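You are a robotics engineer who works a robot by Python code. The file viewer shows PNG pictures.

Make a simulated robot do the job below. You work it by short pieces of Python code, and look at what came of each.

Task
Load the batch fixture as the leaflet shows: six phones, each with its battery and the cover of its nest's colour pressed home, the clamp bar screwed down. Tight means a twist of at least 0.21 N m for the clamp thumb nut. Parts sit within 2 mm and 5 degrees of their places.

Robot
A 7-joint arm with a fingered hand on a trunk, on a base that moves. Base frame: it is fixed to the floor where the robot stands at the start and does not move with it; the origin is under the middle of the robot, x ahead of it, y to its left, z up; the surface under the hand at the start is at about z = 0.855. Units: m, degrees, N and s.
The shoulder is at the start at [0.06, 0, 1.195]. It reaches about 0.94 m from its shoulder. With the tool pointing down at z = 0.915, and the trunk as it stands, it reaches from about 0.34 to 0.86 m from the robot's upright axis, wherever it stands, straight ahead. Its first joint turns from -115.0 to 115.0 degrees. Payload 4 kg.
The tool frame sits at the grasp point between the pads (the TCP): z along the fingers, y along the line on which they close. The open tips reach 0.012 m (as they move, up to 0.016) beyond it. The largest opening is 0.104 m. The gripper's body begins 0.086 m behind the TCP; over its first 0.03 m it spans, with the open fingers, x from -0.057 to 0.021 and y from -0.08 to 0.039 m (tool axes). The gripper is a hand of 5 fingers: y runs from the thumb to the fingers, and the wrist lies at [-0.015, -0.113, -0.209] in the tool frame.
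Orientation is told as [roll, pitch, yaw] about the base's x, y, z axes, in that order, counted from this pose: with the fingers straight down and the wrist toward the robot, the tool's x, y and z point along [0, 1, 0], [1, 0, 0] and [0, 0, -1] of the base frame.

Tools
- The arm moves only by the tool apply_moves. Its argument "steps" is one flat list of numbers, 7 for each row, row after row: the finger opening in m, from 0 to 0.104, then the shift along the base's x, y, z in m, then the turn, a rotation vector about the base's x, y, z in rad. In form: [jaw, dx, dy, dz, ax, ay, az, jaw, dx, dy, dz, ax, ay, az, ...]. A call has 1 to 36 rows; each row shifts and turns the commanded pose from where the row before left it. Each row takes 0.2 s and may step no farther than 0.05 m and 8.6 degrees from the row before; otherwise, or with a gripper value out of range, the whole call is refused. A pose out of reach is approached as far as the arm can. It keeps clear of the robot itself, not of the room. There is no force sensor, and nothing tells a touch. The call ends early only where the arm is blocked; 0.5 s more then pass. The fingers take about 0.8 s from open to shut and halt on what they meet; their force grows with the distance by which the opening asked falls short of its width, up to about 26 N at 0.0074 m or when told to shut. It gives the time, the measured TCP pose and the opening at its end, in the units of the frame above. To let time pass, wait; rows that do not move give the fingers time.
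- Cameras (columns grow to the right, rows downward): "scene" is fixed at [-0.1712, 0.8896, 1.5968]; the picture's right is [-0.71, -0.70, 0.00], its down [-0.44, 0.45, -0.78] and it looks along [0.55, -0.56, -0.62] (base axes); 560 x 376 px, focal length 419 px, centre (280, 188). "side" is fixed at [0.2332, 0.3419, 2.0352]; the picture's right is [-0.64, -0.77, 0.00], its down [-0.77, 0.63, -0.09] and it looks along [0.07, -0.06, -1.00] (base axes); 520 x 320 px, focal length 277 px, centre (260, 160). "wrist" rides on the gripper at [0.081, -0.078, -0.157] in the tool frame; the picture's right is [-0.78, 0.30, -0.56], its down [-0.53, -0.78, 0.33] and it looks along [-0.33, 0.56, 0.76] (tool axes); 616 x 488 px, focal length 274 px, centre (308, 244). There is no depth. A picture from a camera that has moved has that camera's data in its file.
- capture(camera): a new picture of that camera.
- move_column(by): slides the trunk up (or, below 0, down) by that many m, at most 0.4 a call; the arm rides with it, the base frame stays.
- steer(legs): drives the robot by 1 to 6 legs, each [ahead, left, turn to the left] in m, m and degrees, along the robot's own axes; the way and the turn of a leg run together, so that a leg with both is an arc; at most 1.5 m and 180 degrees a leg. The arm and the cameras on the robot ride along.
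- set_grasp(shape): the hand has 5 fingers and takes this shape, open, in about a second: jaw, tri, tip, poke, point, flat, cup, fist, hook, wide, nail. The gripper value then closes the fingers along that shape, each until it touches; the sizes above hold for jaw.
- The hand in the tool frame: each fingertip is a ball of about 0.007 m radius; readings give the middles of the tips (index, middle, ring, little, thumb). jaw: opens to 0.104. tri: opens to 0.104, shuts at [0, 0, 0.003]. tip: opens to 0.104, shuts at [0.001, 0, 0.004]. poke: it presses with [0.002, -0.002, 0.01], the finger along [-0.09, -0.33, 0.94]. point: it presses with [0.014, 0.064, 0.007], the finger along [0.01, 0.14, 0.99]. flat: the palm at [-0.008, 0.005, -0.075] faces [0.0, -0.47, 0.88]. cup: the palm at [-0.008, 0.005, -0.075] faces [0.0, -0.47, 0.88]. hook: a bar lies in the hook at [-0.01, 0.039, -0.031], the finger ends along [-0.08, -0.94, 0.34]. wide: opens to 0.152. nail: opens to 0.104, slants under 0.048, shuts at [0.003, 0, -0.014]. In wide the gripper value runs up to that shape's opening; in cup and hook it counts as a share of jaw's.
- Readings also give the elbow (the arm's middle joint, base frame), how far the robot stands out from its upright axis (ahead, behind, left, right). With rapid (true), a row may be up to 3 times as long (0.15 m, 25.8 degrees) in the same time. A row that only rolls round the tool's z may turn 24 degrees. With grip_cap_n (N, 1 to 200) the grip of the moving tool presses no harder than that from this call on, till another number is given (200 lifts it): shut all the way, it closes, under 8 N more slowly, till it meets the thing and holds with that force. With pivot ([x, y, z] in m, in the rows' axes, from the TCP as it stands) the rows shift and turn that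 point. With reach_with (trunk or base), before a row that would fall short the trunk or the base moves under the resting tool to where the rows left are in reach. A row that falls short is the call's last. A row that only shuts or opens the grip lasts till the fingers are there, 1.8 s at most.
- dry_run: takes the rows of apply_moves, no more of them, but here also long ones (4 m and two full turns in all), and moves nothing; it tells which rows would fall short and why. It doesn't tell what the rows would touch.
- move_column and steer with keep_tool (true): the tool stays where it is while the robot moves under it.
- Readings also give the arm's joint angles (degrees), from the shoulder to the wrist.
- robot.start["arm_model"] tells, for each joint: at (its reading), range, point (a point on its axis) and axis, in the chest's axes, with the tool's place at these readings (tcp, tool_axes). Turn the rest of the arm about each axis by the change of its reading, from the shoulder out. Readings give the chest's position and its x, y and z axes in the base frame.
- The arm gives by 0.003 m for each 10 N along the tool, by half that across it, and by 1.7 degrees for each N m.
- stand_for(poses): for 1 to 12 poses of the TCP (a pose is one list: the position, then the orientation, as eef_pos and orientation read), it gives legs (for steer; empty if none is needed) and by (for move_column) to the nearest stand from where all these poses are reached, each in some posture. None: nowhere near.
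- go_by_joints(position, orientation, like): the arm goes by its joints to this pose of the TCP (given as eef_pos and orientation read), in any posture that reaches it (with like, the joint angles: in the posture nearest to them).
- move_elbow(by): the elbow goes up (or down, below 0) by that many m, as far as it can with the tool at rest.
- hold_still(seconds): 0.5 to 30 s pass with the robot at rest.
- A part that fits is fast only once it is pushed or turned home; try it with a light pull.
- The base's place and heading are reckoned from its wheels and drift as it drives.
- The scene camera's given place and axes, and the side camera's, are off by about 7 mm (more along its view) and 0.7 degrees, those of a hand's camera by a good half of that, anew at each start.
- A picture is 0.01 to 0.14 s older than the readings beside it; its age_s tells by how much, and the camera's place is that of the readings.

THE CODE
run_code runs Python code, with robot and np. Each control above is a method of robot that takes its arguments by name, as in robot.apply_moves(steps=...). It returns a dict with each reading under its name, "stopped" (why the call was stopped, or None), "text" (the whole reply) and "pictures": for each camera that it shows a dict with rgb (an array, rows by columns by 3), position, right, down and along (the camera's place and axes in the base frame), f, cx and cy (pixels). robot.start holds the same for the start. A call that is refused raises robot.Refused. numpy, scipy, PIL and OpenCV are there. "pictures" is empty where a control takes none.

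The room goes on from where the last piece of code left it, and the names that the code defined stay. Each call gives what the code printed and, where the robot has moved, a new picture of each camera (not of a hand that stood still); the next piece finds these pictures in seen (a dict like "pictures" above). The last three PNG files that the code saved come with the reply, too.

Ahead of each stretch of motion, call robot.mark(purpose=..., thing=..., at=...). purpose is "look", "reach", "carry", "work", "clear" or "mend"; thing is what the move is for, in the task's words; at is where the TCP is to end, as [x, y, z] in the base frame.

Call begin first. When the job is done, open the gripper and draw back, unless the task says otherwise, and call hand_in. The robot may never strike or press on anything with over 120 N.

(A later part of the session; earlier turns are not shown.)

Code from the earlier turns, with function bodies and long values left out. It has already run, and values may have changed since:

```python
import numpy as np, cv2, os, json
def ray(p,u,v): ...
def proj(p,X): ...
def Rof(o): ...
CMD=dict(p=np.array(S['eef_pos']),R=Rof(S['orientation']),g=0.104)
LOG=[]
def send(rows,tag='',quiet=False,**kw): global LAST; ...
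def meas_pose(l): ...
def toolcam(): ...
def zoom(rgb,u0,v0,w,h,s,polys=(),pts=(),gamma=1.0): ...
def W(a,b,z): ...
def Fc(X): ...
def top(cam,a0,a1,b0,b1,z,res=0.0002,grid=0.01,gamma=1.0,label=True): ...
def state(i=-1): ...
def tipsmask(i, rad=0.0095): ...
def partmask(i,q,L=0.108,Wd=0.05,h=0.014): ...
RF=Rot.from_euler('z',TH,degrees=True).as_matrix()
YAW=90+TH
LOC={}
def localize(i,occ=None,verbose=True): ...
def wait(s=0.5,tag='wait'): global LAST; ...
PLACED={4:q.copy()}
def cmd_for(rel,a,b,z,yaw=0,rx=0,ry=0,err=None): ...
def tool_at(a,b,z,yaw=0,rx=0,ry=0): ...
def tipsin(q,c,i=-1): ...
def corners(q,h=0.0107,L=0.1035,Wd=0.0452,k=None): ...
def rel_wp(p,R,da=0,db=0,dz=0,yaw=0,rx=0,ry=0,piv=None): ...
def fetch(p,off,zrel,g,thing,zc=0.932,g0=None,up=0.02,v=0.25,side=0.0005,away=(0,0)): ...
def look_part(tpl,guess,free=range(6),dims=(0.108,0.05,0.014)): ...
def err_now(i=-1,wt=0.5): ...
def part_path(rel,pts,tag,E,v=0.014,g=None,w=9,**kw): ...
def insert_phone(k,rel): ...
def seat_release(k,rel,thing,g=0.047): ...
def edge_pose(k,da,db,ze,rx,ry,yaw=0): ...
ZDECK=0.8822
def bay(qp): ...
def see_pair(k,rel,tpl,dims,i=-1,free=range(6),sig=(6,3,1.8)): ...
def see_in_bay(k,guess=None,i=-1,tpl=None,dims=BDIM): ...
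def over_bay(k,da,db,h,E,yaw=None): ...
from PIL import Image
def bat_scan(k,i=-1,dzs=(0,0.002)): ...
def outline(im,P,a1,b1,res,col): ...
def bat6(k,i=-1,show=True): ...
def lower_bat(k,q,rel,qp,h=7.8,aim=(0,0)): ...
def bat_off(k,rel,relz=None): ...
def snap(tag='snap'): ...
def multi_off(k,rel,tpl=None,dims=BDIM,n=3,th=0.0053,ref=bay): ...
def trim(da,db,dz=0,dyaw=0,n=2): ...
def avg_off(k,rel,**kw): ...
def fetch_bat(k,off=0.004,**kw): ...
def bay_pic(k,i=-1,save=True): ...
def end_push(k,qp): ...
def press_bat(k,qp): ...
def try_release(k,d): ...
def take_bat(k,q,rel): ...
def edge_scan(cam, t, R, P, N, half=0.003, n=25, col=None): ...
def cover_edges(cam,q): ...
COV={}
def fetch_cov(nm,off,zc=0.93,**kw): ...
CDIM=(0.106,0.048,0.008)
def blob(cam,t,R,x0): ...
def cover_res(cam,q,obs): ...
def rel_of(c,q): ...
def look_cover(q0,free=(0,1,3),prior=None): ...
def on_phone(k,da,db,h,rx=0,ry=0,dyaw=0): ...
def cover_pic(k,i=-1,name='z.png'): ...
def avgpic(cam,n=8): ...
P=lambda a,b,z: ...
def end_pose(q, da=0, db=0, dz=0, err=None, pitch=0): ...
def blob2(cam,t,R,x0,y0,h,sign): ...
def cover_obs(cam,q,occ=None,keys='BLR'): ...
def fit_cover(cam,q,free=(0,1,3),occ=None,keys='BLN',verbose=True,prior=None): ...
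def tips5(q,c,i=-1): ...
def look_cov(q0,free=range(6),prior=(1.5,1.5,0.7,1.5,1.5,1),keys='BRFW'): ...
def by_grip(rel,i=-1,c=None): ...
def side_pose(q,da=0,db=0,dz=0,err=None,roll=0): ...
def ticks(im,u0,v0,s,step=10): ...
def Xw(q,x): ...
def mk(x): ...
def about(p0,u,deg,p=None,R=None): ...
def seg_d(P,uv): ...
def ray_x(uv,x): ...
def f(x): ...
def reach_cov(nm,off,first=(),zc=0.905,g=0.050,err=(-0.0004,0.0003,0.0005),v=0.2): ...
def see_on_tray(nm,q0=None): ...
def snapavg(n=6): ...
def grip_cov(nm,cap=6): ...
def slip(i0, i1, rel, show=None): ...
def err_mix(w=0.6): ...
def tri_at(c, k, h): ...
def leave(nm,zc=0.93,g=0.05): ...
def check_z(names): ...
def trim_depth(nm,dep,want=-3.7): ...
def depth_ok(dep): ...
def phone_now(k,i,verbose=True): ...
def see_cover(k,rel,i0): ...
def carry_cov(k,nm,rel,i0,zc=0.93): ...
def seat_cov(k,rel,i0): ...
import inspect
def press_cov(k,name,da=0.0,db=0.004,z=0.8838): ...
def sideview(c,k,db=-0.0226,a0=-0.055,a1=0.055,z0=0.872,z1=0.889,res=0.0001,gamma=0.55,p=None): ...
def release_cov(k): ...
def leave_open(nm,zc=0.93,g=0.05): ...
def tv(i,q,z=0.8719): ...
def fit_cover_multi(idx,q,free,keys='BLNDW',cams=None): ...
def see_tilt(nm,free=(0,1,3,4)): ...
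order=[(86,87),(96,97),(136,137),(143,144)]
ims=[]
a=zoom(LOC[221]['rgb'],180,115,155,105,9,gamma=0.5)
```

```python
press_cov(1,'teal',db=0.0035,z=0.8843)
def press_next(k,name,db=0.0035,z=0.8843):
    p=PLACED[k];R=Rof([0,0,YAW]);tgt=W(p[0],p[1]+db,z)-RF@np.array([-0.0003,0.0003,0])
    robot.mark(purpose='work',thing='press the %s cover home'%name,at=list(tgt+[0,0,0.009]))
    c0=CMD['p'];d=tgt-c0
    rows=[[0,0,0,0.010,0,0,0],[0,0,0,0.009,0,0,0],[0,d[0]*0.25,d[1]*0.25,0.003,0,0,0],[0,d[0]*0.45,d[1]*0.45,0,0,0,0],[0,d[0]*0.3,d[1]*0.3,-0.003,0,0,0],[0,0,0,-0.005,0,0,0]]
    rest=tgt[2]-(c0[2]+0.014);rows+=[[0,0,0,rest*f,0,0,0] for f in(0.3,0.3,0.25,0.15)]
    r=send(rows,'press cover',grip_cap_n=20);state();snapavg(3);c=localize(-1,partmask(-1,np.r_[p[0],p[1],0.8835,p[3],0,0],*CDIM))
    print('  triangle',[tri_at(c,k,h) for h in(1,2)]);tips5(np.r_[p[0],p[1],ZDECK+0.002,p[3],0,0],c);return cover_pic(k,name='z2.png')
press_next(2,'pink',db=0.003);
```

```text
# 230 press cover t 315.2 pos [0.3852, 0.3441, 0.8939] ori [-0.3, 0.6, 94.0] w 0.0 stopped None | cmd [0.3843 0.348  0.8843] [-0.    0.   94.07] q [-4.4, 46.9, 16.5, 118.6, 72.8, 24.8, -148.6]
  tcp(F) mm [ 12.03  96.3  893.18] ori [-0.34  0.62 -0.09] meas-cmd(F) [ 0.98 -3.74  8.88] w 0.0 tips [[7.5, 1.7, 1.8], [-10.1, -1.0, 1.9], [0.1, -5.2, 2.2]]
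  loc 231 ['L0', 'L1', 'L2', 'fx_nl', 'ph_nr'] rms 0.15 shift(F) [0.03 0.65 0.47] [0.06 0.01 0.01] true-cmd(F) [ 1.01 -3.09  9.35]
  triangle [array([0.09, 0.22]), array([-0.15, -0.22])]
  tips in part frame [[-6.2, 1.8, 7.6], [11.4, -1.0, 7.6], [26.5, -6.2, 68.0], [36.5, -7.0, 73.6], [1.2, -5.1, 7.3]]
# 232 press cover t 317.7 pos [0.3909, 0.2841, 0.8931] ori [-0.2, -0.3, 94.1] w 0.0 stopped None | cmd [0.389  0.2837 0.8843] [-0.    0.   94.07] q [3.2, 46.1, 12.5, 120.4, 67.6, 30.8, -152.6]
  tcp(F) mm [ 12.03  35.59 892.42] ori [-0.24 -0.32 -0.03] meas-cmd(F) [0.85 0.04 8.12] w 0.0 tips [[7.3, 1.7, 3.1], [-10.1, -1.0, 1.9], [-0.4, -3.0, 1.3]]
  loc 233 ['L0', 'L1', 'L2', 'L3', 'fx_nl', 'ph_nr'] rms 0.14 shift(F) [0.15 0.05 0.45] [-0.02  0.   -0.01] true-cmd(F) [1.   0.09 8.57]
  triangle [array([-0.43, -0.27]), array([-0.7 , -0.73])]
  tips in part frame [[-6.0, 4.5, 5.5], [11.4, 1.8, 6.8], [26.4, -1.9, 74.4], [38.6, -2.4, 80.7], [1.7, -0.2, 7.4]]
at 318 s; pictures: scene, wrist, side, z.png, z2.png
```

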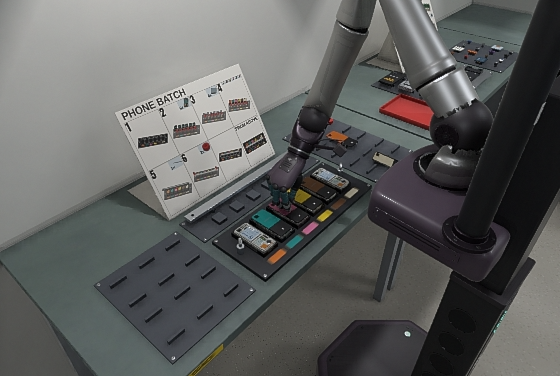

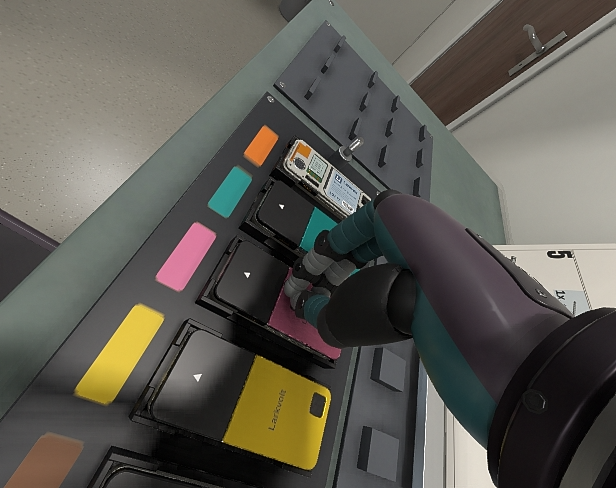

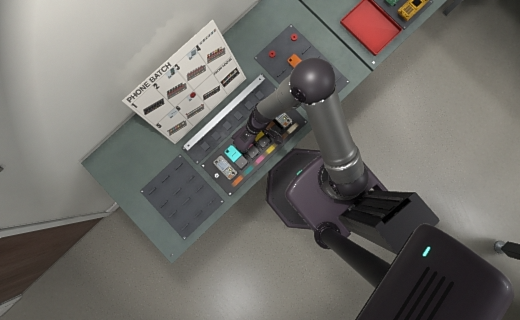

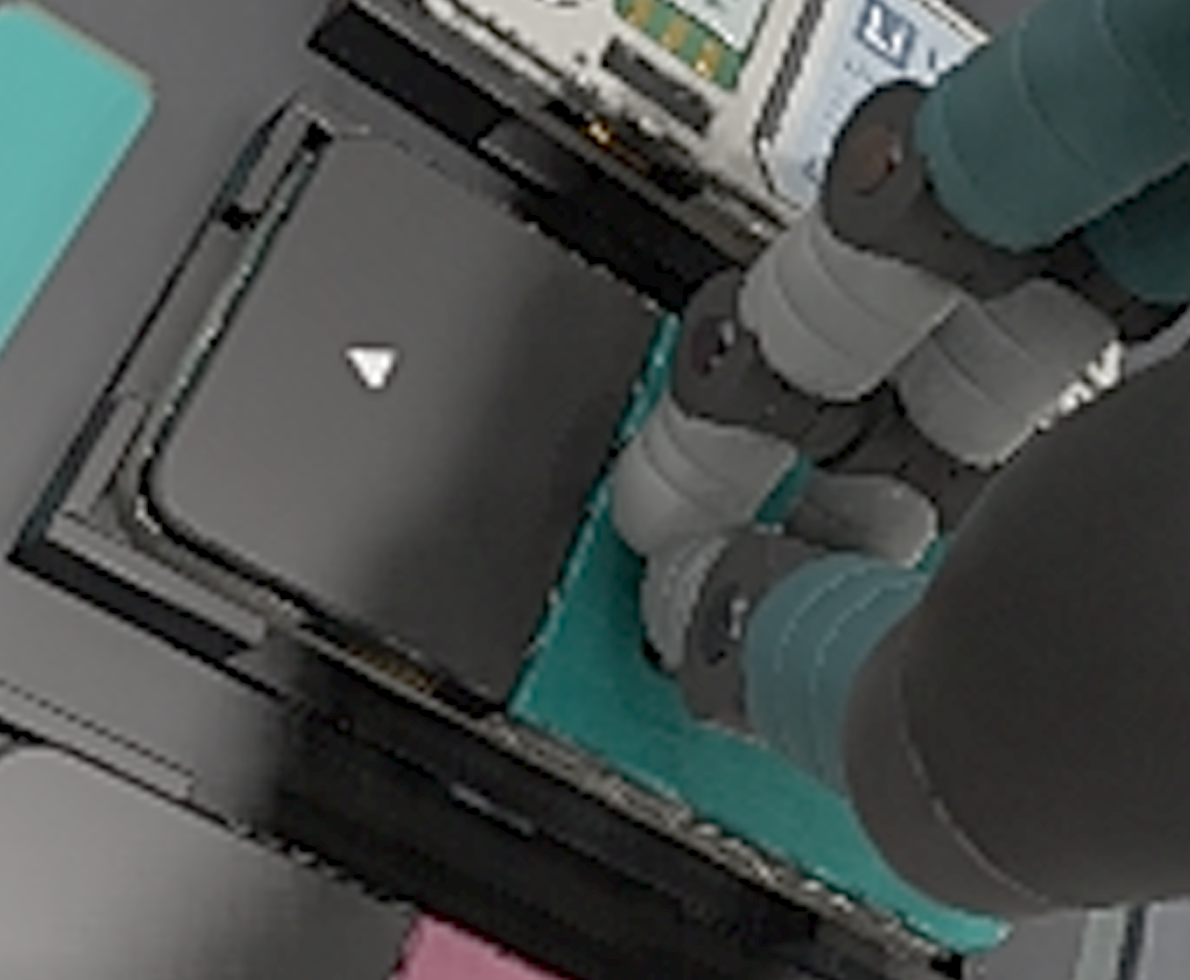

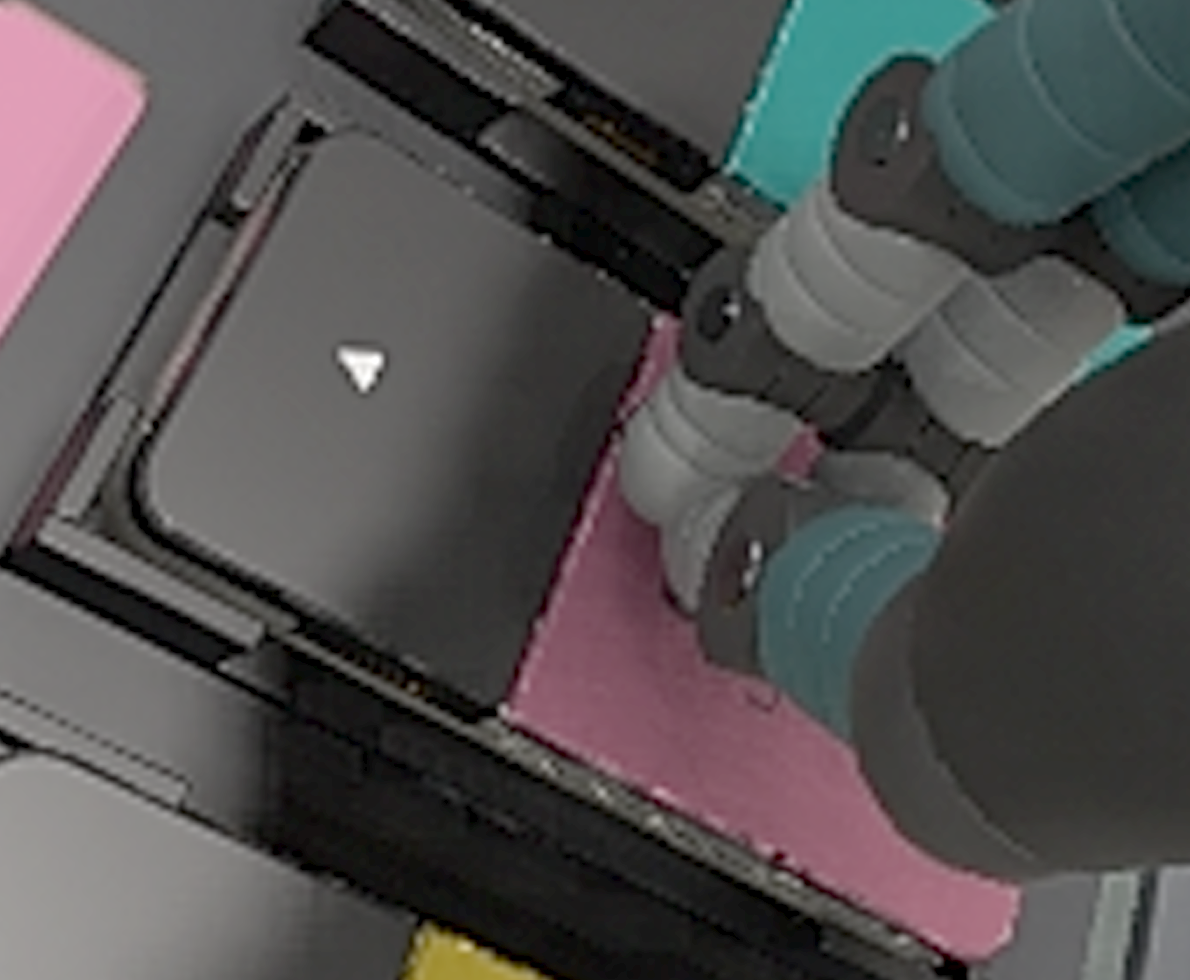

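```python
send([[0,0,0,-0.002,0,0,0],[0,0,0,-0.0018,0,0,0]],'press cover',grip_cap_n=20);state();snapavg(3)
p=PLACED[2];c=localize(-1,partmask(-1,np.r_[p[0],p[1],0.8835,p[3],0,0],*CDIM));print('  triangle',[tri_at(c,2,h) for h in(1,2)]);tips5(np.r_[p[0],p[1],ZDECK+0.002,p[3],0,0],c)
for i in (205,207): fit_cover(LOC[i],COV['orange'],free=(0,1,3,4),keys='BLND',occ=tipsmask(i))
for i in (193,195): fit_cover(LOC[i],COV['orange'],free=(0,1,3,4),keys='BLNDW',occ=tipsmask(i))
fit_cover_multi((193,195,205,207),COV['orange'],(0,1,2,3,4),keys='BLND')
phone_now(0,233);phone_now(0,229)
Image.fromarray(np.hstack([top(LOC[i],0.05,0.18,-0.42,-0.33,0.8719,res=0.00015,gamma=0.6) for i in (195,205)])).save('z.png')
```

```text
# 234 press cover t 318.3 pos [0.3909, 0.2842, 0.893] ori [-0.2, -0.3, 94.1] w 0.0 stopped None | cmd [0.389  0.2837 0.8805] [-0.    0.   94.07] q [3.2, 46.2, 12.6, 120.3, 67.5, 30.8, -152.5]
  tcp(F) mm [ 12.04  35.68 892.32] ori [-0.24 -0.32 -0.04] meas-cmd(F) [ 0.86  0.13 11.82] w 0.0 tips [[7.3, 1.7, 3.1], [-10.1, -1.0, 1.9], [-0.4, -3.0, 1.3]]
  loc 235 ['L0', 'L1', 'L2', 'L3', 'fx_nl', 'ph_nr'] rms 0.09 shift(F) [0.16 0.01 0.5 ] [-0.02  0.   -0.04] true-cmd(F) [ 1.02  0.14 12.32]
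  triangle [array([-0.41, -0.26]), array([-0.68, -0.71])]
  tips in part frame [[-6.0, 4.6, 5.5], [11.4, 1.8, 6.8], [26.4, -1.8, 74.4], [38.6, -2.4, 80.6], [1.7, -0.2, 7.3]]
  cover a 114.83 b -375.31 z 871.90 yaw -0.14 rx -1.03 ry 0.00 | {'t': [0.23, 0.03]} {'B': (20, 0.05, 0.14), 'L': (14, 0.01, 0.26), 'N': (10, 0.96, 0.81), 'D': (15, -0.0, 0.11)}
  cover a 115.10 b -374.97 z 871.90 yaw -0.22 rx -1.12 ry 0.00 | {'t': [0.31, 0.01]} {'B': (20, 0.08, 0.14), 'L': (14, -0.0, 0.64), 'N': (10, 0.87, 0.76), 'D': (15, 0.02, 0.16)}
  cover a 115.36 b -374.96 z 871.90 yaw -0.09 rx -0.26 ry 0.00 | {'t': [0.75, -0.05], 'W': [0.6, 0.14]} {'B': (20, -0.09, 0.29), 'L': (26, -0.03, 0.06), 'N': (12, 0.63, 0.53), 'D': (15, 0.11, 0.49)}
  cover a 115.59 b -374.81 z 871.90 yaw -0.21 rx -0.33 ry 0.00 | {'t': [0.74, -0.22], 'W': [0.51, 0.24]} {'B': (20, -0.08, 0.33), 'L': (26, -0.05, 0.07), 'N': (12, 0.69, 0.42), 'D': (15, 0.16, 0.5)}
  multi a 115.03 b -374.88 z 872.07 yaw -0.10 rx -1.88 ry 0.00 med|r| 0.20
  phone 0 in 233 a 10.18 b 160.05 z 882.20 yaw 0.27 rx 0.00 ry 0.00 0.96
  phone 0 in 229 a 10.16 b 159.84 z 882.20 yaw 0.12 rx 0.00 ry 0.00 0.96
at 318 s; pictures: scene, wrist, side, z.png
```

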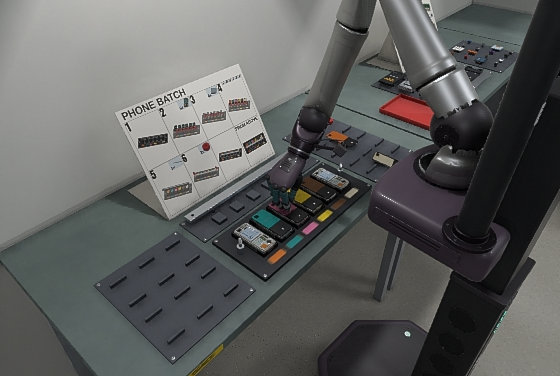

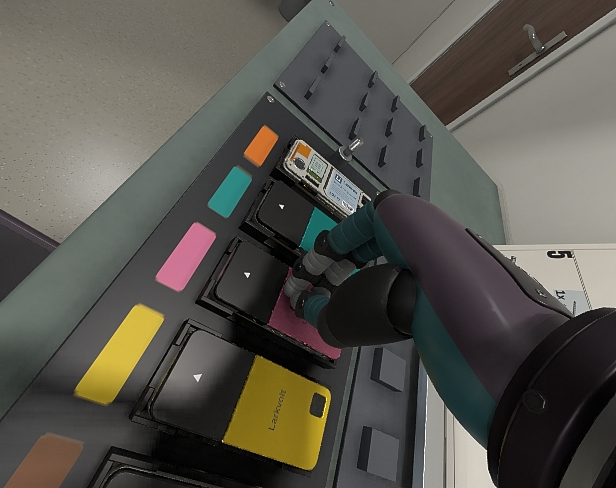

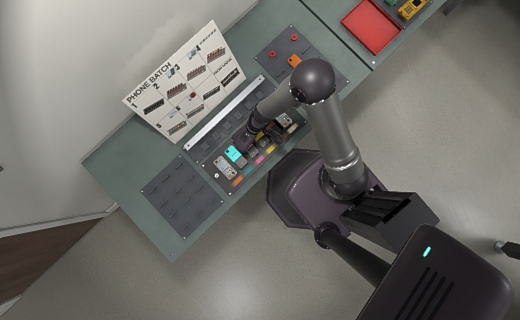

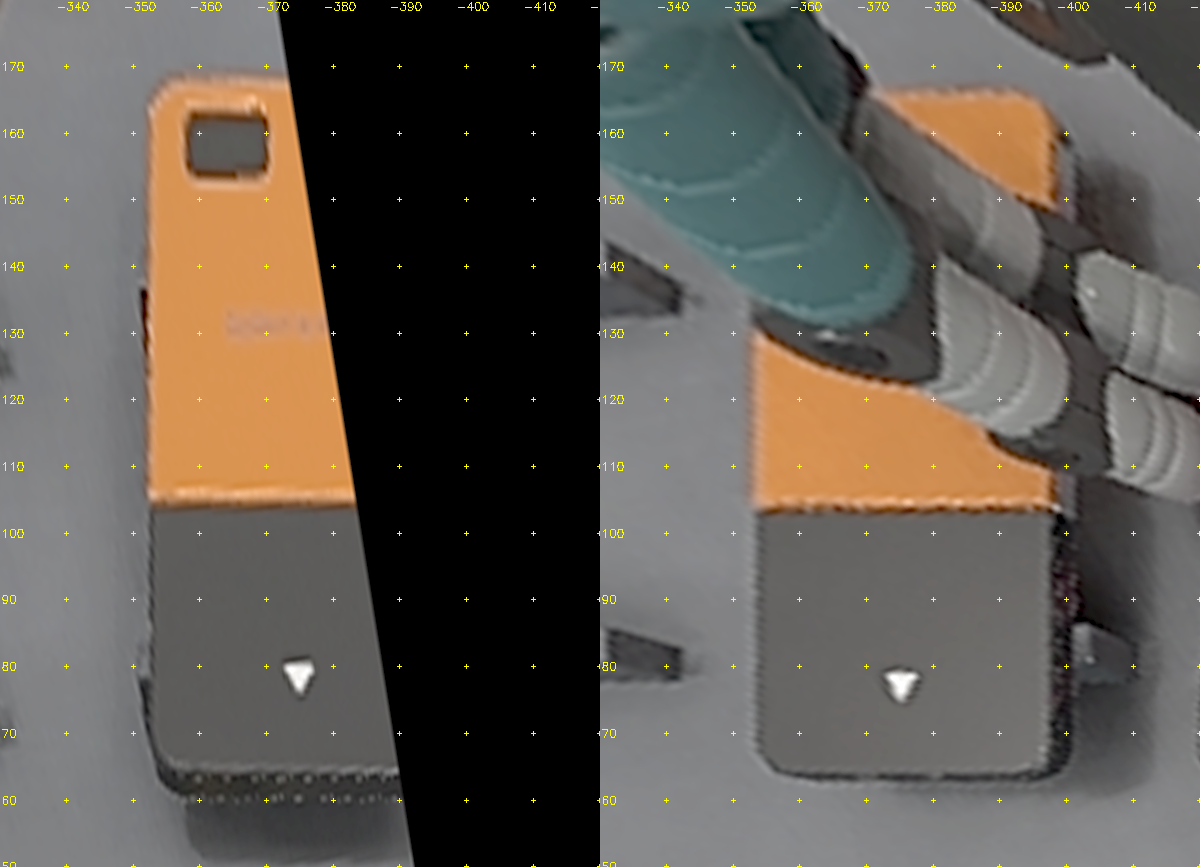

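```python
tc=toolcam()
def onx_(uv,x):
    d=ray(tc,*uv) if 'uv' not in inspect.signature(ray).parameters else ray(tc,uv)
    return d
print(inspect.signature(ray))
def px2x(u,v,x):
    d=np.array(tc['along'])+np.array(tc['right'])*(u-tc['cx'])/tc['f']+np.array(tc['down'])*(v-tc['cy'])/tc['f'];p=np.array(tc['position']);return p+d*(x-p[0])/d[0]
ims=[]
for i in (227,229):
    polys=[];pts=[]
    im=zoom(LOG[i]['pic']['rgb'],285,190,100,100,9,gamma=0.6)
    for y in (0.025,0.03,0.035,0.04,0.045,0.05):
        for z in (0.004,-0.006,-0.016,-0.026,-0.036):
            u=(proj(tc,np.array([0.0095,y,z]))-[285,190])*9;cv2.drawMarker(im,tuple(int(x) for x in u),(255,0,0),0,6,1);cv2.putText(im,'%d,%d'%(y*1e3,z*1e3),(int(u[0])+3,int(u[1])-3),0,0.33,(255,255,0),1)
    ims.append(im)
Image.fromarray(np.hstack(ims)).save('z.png')
```

```text
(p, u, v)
at 318 s; pictures: z.png
```

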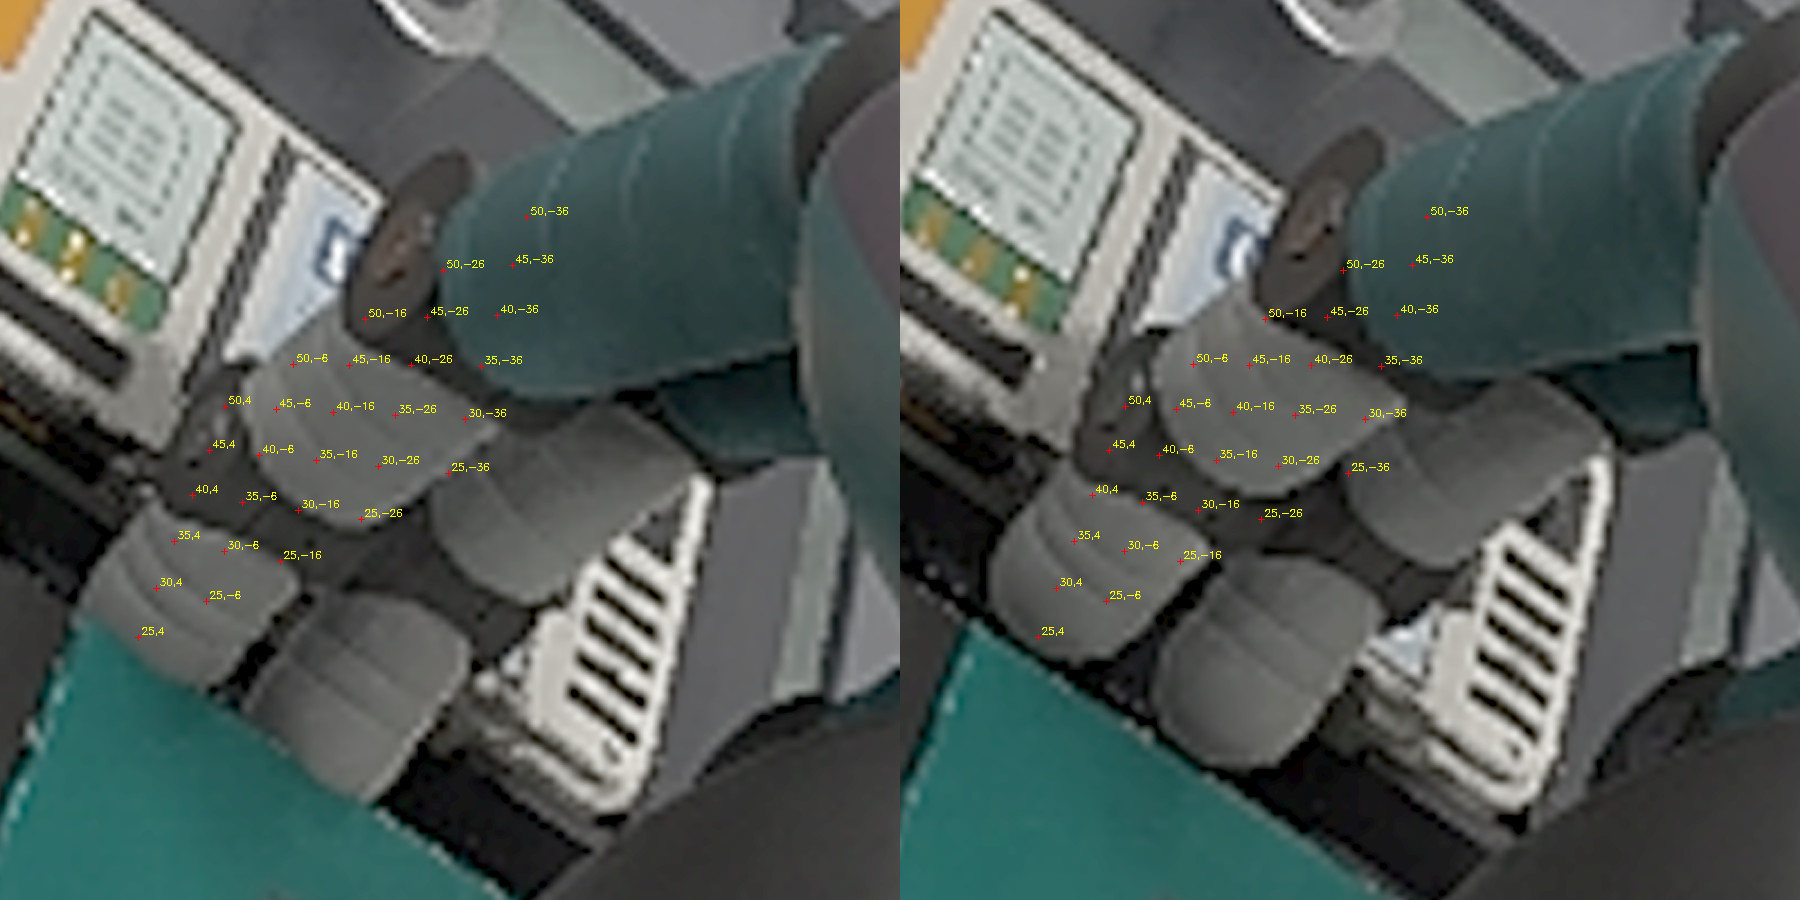

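```python
for nm,(u,v) in dict(dip=(213,430),pip=(402,245),dip_open=(213+8,395),pip_open=(412,222)).items():
    print(nm,[(px2x(285+u/9,190+v/9,x)*1e3).round(1).tolist() for x in(0.016,0.0175,0.019)])
c=LOC[229]
Image.fromarray(top(c,-0.03,0.05,0.17,0.24,0.8853,res=0.0001,gamma=0.7)).save('z.png')
```

```text
dip [[16.0, 36.3, -9.9], [17.5, 33.7, -13.3], [19.0, 31.0, -16.7]]
pip [[16.0, 45.1, -30.5], [17.5, 42.3, -33.4], [19.0, 39.4, -36.4]]
dip_open [[16.0, 40.5, -8.9], [17.5, 37.8, -12.3], [19.0, 35.0, -15.8]]
pip_open [[16.0, 47.3, -30.8], [17.5, 44.5, -33.8], [19.0, 41.6, -36.7]]
at 318 s; pictures: z.png
```

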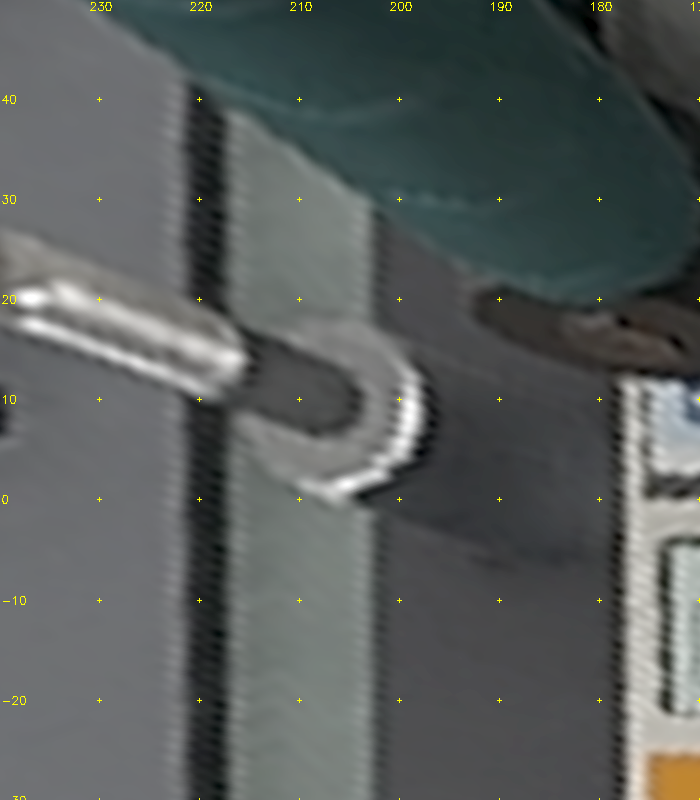

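```python
PLACED[0]=np.array([0.01016,0.15990,ZDECK,0.14,0,0]);COV['orange']=np.array([0.1152,-0.3749,0.8719,-0.1,0,0])
q,rel,c,dep=reach_cov('orange',0.019,first=leave('orange',g=0.052),zc=0.93,g=0.052,err=(-0.0001,-0.0024,0.0003))
snapavg(4);q,rel,c,dep=see_on_tray('orange')
Image.fromarray(zoom(LOG[-1]['pic']['rgb'],175,195,185,180,6,gamma=0.55)).save('z.png')
```

```text
# 236 at orange cover t 323.0 pos [0.5412, -0.1164, 0.8731] ori [-0.2, -1.4, 94.0] w 0.0503 stopped None | cmd [ 0.5407 -0.1144  0.8714] [ 0.   -1.1  93.97] q [31.8, 71.5, -9.2, 58.9, 37.3, 80.8, -147.4]
  tcp(F) mm [ 134.5  -373.75  873.46] ori [-0.17 -1.36 -0.11] meas-cmd(F) [ 0.2  -1.42  2.06] w 0.0503 tips [[8.8, 32.1, 3.8], [-8.9, 33.2, 4.3], [-0.8, -34.1, 3.3]]
  loc 236 ['bt_nr', 'cv_nl', 'fx_fr'] rms 0.18 shift(F) [ 0.06  0.16 -0.3 ] [-0.   -0.04  0.02] true-cmd(F) [ 0.26 -1.26  1.75]
  cover a 115.68 b -375.02 z 871.90 yaw -0.40 rx 0.00 ry 0.00 | {'t': [-0.31, 0.04]} {'B': (20, -0.02, 0.15), 'L': (17, -0.06, 0.26), 'N': (10, -0.03, 0.03)}
  rel [18.88 -1.48  1.15] free z 871.99 nominal tips [[10.0, 33.7, -2.1], [27.4, 34.9, -2.0], [19.1, -32.5, -2.6]]
  loc 237 ['bt_nr', 'cv_nl', 'fx_fr'] rms 0.15 shift(F) [ 0.02  0.2  -0.36] [-0.   -0.04  0.01] true-cmd(F) [ 0.22 -1.22  1.7 ]
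  cover a 114.84 b -374.98 z 871.90 yaw -0.37 rx 0.00 ry 0.00 | {'t': [0.46, 0.04]} {'B': (20, 0.14, 0.57), 'L': (15, -0.04, 0.25), 'N': (9, -0.79, 0.03)}
  rel [19.68 -1.49  1.09] free z 868.53 nominal tips [[10.8, 33.7, -2.2], [28.2, 34.9, -2.1], [19.8, -32.5, -2.6]]
at 323 s; pictures: scene, wrist, side, z.png
```

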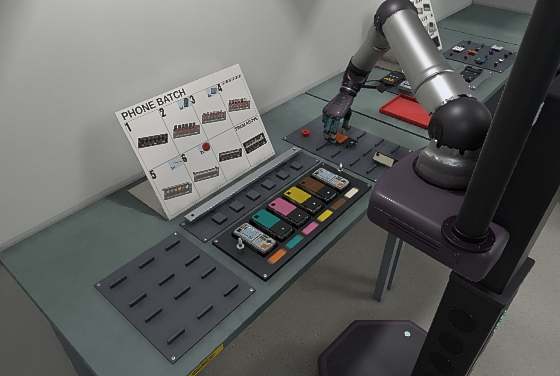

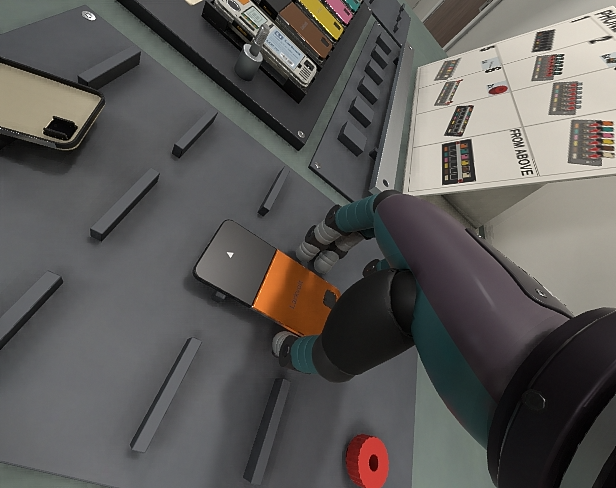

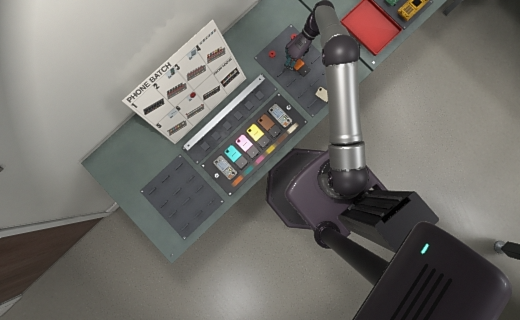

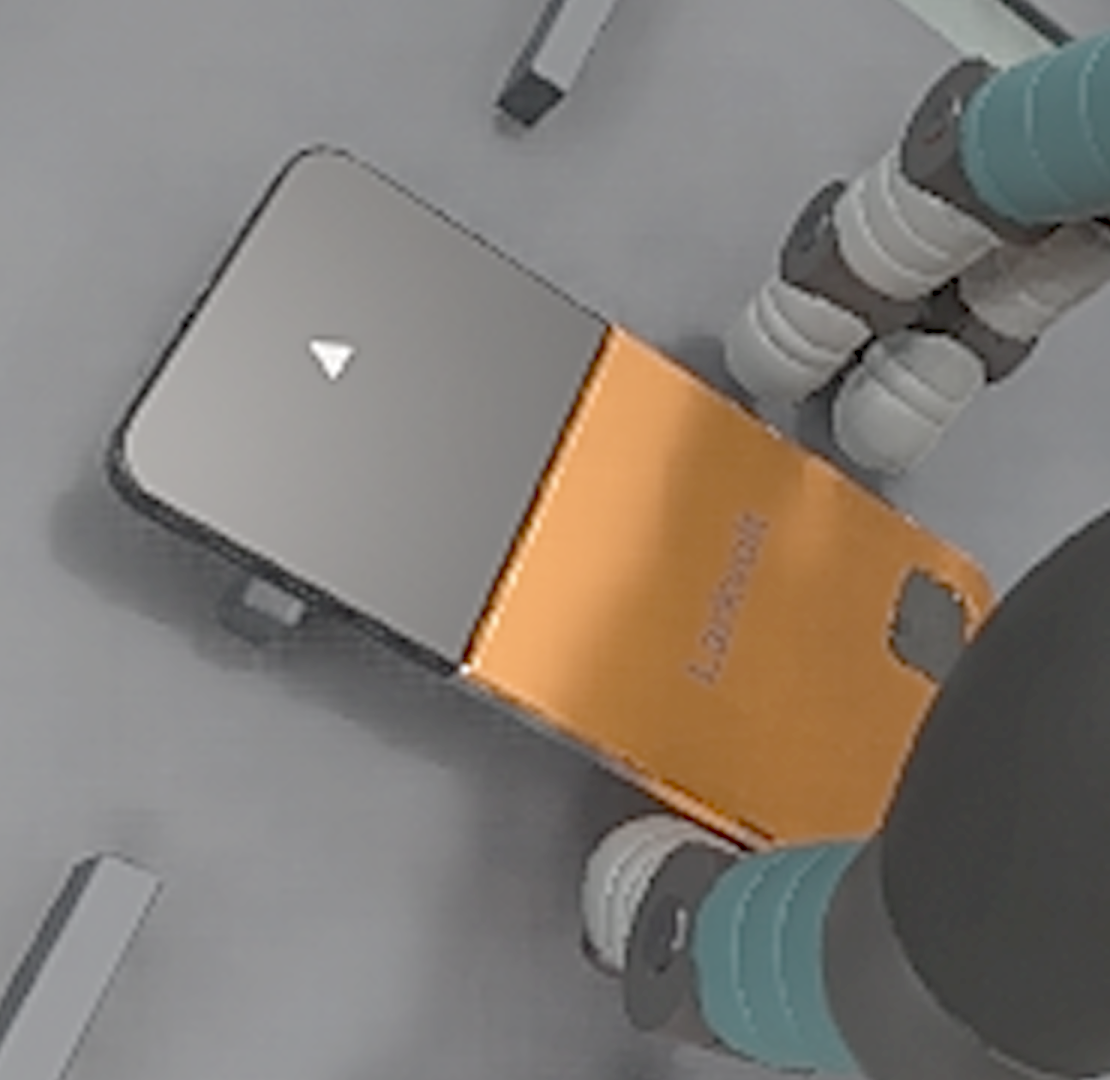

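```python
for i in (186,188,190,192): print(i,(Fc(LOG[i]['cmd_p'])*1e3).round(2),(Fc(meas_pose(LOG[i])[0])*1e3).round(2))
wait(1.0);state();snapavg(4);q,rel,c,dep=see_on_tray('orange')
```

```text
186 [  -8.16 -299.86  871.2 ] [  -9.32 -300.56  873.94]
188 [  -8.16 -298.84  869.4 ] [  -9.1  -298.37  870.42]
190 [  -8.16 -298.84  869.9 ] [  -8.23 -299.15  869.97]
192 [  -8.16 -298.84  871.1 ] [  -7.49 -299.57  870.48]
# 238 wait t 324.0 pos [0.5412, -0.1161, 0.8731] ori [-0.2, -1.4, 94.0] w 0.0503 stopped None | cmd [ 0.5407 -0.1144  0.8714] [ 0.   -1.1  93.97] q [31.8, 71.5, -9.2, 59.0, 37.3, 80.8, -147.4]
  tcp(F) mm [ 134.5  -373.48  873.46] ori [-0.16 -1.36 -0.1 ] meas-cmd(F) [ 0.2  -1.15  2.06] w 0.0503 tips [[8.8, 32.1, 3.8], [-8.9, 33.2, 4.3], [-0.8, -34.1, 3.3]]
  loc 239 ['bt_nr', 'cv_nl', 'fx_fr'] rms 0.27 shift(F) [ 0.08  0.25 -0.3 ] [-0.   -0.03  0.01] true-cmd(F) [ 0.28 -0.9   1.76]
  cover a 114.91 b -374.93 z 871.90 yaw -0.36 rx 0.00 ry 0.00 | {'t': [0.59, 0.06]} {'B': (20, 0.15, 0.59), 'L': (17, -0.01, 0.24), 'N': (9, -0.81, 0.04)}
  rel [19.68 -1.76  1.15] free z 868.37 nominal tips [[10.8, 34.0, -2.1], [28.2, 35.1, -2.0], [19.8, -32.2, -2.5]]
at 324 s; pictures: scene, wrist, side
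```

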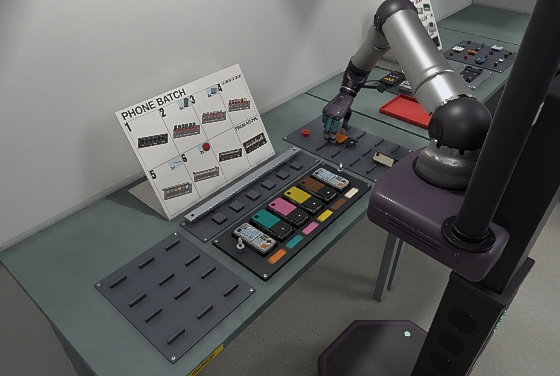

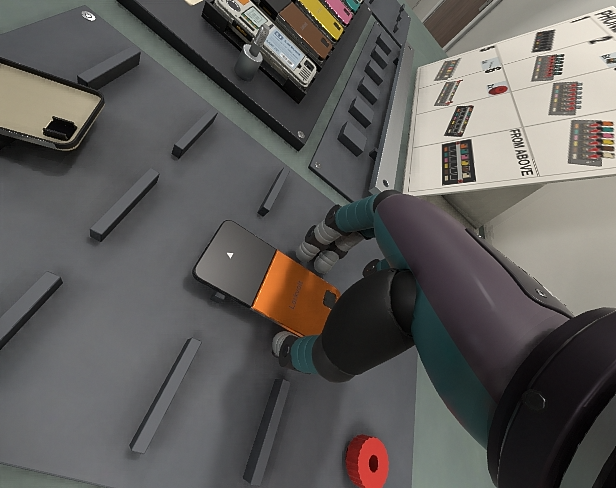

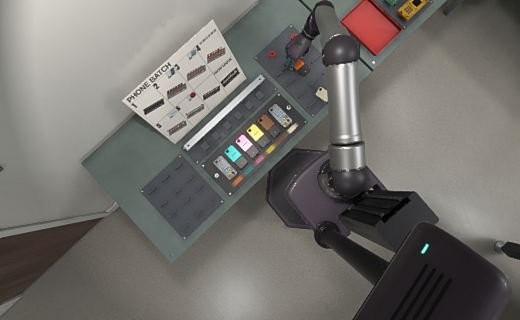

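```python
trim(0,0,-0.7,0);snapavg(4);q,rel,c,dep=see_on_tray('orange')
```

```text
# 240 trim t 324.7 pos [0.5412, -0.115, 0.8732] ori [-0.2, -1.4, 94.0] w 0.0503 stopped None | cmd [ 0.5407 -0.1144  0.8707] [ 0.   -1.1  93.97] q [31.7, 71.7, -9.1, 58.8, 37.4, 80.8, -147.3]
  tcp(F) mm [ 135.01 -373.03  871.87] ori [-0.2  -1.37 -0.09] meas-cmd(F) [ 0.71 -0.7   1.17] w 0.0503 tips [[8.8, 32.1, 3.8], [-8.9, 33.2, 4.3], [-0.8, -34.1, 3.3]]
  loc 241 ['bt_nr', 'cv_nl', 'fx_fr'] rms 0.23 shift(F) [0.33 0.27 0.61] [ 0.01 -0.   -0.  ] true-cmd(F) [ 1.05 -0.43  1.78]
  cover a 114.96 b -374.99 z 871.90 yaw -0.25 rx 0.00 ry 0.00 | {'t': [0.46, 0.04]} {'B': (20, 0.15, 0.39), 'L': (17, -0.04, 0.26), 'N': (10, -0.74, 0.03)}
  rel [20.39 -2.27  0.46] free z 868.71 nominal tips [[11.6, 34.5, -2.8], [29.0, 35.6, -2.7], [20.5, -31.7, -3.2]]
at 325 s; pictures: scene, wrist, side
```

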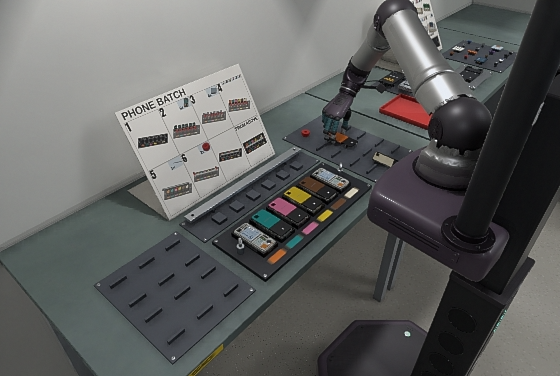

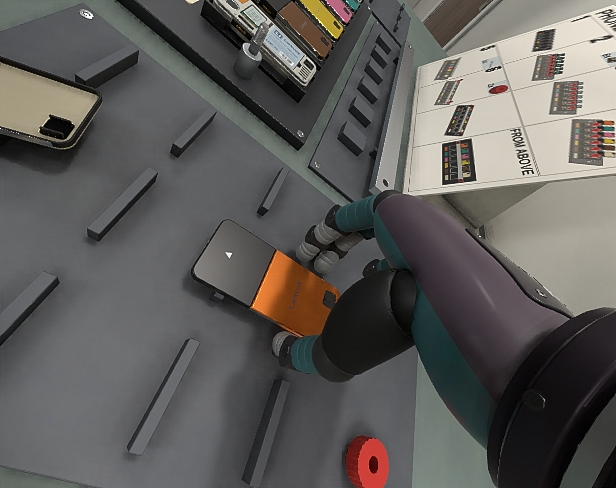

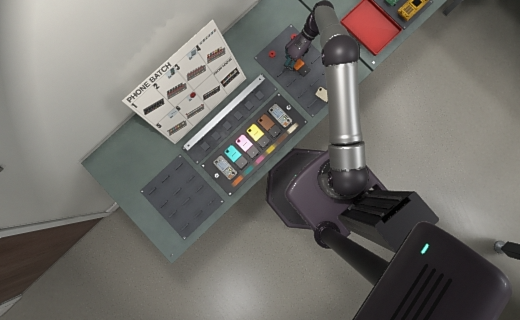

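```python
trim(-0.3,-0.6,-0.8,0);snapavg(5);q,rel,c,dep=see_on_tray('orange',q0=np.array([0.1157,-0.375,0.8719,-0.3,0,0]))
```

```text
# 242 trim t 325.4 pos [0.5406, -0.1153, 0.871] ori [-0.2, -1.4, 94.0] w 0.0503 stopped None | cmd [ 0.5405 -0.1151  0.8699] [ 0.   -1.1  93.97] q [31.8, 71.7, -9.1, 58.8, 37.3, 80.8, -147.4]
  tcp(F) mm [ 134.62 -372.89  870.75] ori [-0.2  -1.35 -0.08] meas-cmd(F) [0.62 0.04 0.85] w 0.0503 tips [[8.8, 32.1, 3.8], [-8.9, 33.2, 4.3], [-0.8, -34.1, 3.3]]
  loc 243 ['bt_nr', 'cv_nl', 'fx_fr'] rms 0.15 shift(F) [ 0.34 -0.35  0.99] [ 0.01  0.03 -0.02] true-cmd(F) [ 0.96 -0.3   1.83]
  cover a 115.71 b -375.22 z 871.90 yaw -0.36 rx 0.00 ry 0.00 | {'t': [-0.27, 0.03]} {'B': (20, -0.01, 0.15), 'L': (14, -0.03, 0.19), 'N': (9, -0.0, 0.04)}
  rel [19.24 -2.02 -0.27] free z 872.14 nominal tips [[10.4, 34.3, -3.5], [27.8, 35.4, -3.5], [19.4, -31.9, -4.0]]
at 325 s; pictures: scene, wrist, side
```

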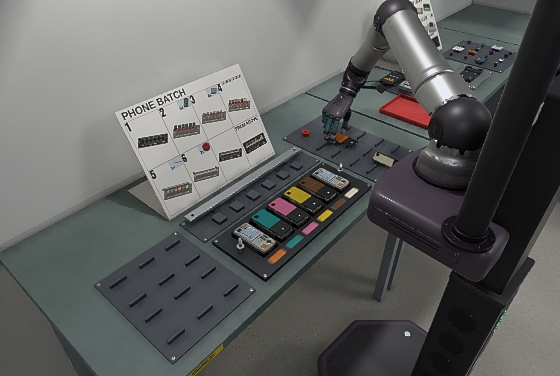

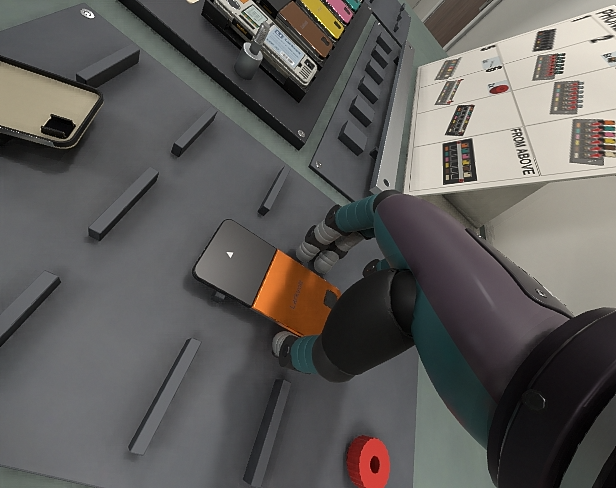

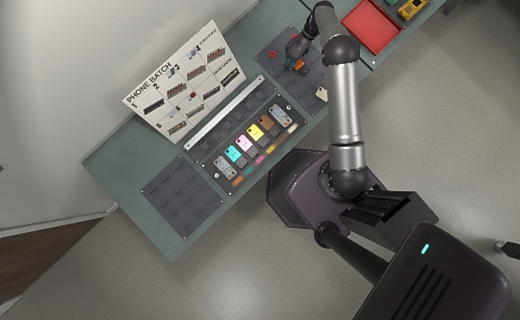

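```python
COV['orange']=q+[0,0.0015,0,0,0,0]
q,rel,c,dep,ok=grip_cov('orange');i0=len(LOG)-1
fit_cover(c,q,free=(0,1,3,4,5),occ=tipsmask(-1),keys='BLNDW')
Image.fromarray(np.hstack([zoom(LOG[i]['pic']['rgb'],180,205,175,160,5,gamma=0.55) for i in(243,i0)])).save('z.png')
```

```text
# 244 grip cover t 326.4 pos [0.5405, -0.1153, 0.8709] ori [-0.2, -1.4, 94.0] w 0.0411 stopped None | cmd [ 0.5405 -0.1151  0.8699] [ 0.   -1.1  93.97] q [31.8, 71.7, -9.1, 58.8, 37.3, 80.8, -147.4]
  tcp(F) mm [ 134.52 -372.87  870.71] ori [-0.2  -1.35 -0.08] meas-cmd(F) [0.52 0.06 0.81] w 0.0411 tips [[7.8, 27.5, 3.7], [-9.4, 27.5, 3.9], [0.0, -28.2, 2.9]]
  loc 245 ['bt_nr', 'cv_nl', 'fx_fr'] rms 0.08 shift(F) [ 0.33 -0.3   1.01] [ 0.01  0.02 -0.01] true-cmd(F) [ 0.86 -0.24  1.82]
  cover a 115.23 b -373.15 z 871.90 yaw 0.59 rx 0.00 ry 0.00 | {'t': [-0.31, 0.09]} {'B': (20, -0.02, 0.11), 'L': (7, -0.13, 0.12), 'N': (9, 0.03, 0.05)}
  rel [19.63 -0.   -0.24] free z 872.48 nominal tips [[11.3, 27.5, -3.7], [28.7, 27.3, -3.6], [19.3, -28.3, -3.8]]
  ok
  cover a 115.15 b -373.28 z 871.90 yaw 0.75 rx 0.23 ry 0.99 | {'t': [-0.35, -0.0]} {'B': (20, -0.02, 0.08), 'L': (6, -0.07, 0.07), 'N': (9, 0.04, 0.04), 'D': (9, 0.08, 0.1)}
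at 326 s; pictures: scene, wrist, side, z.png
```

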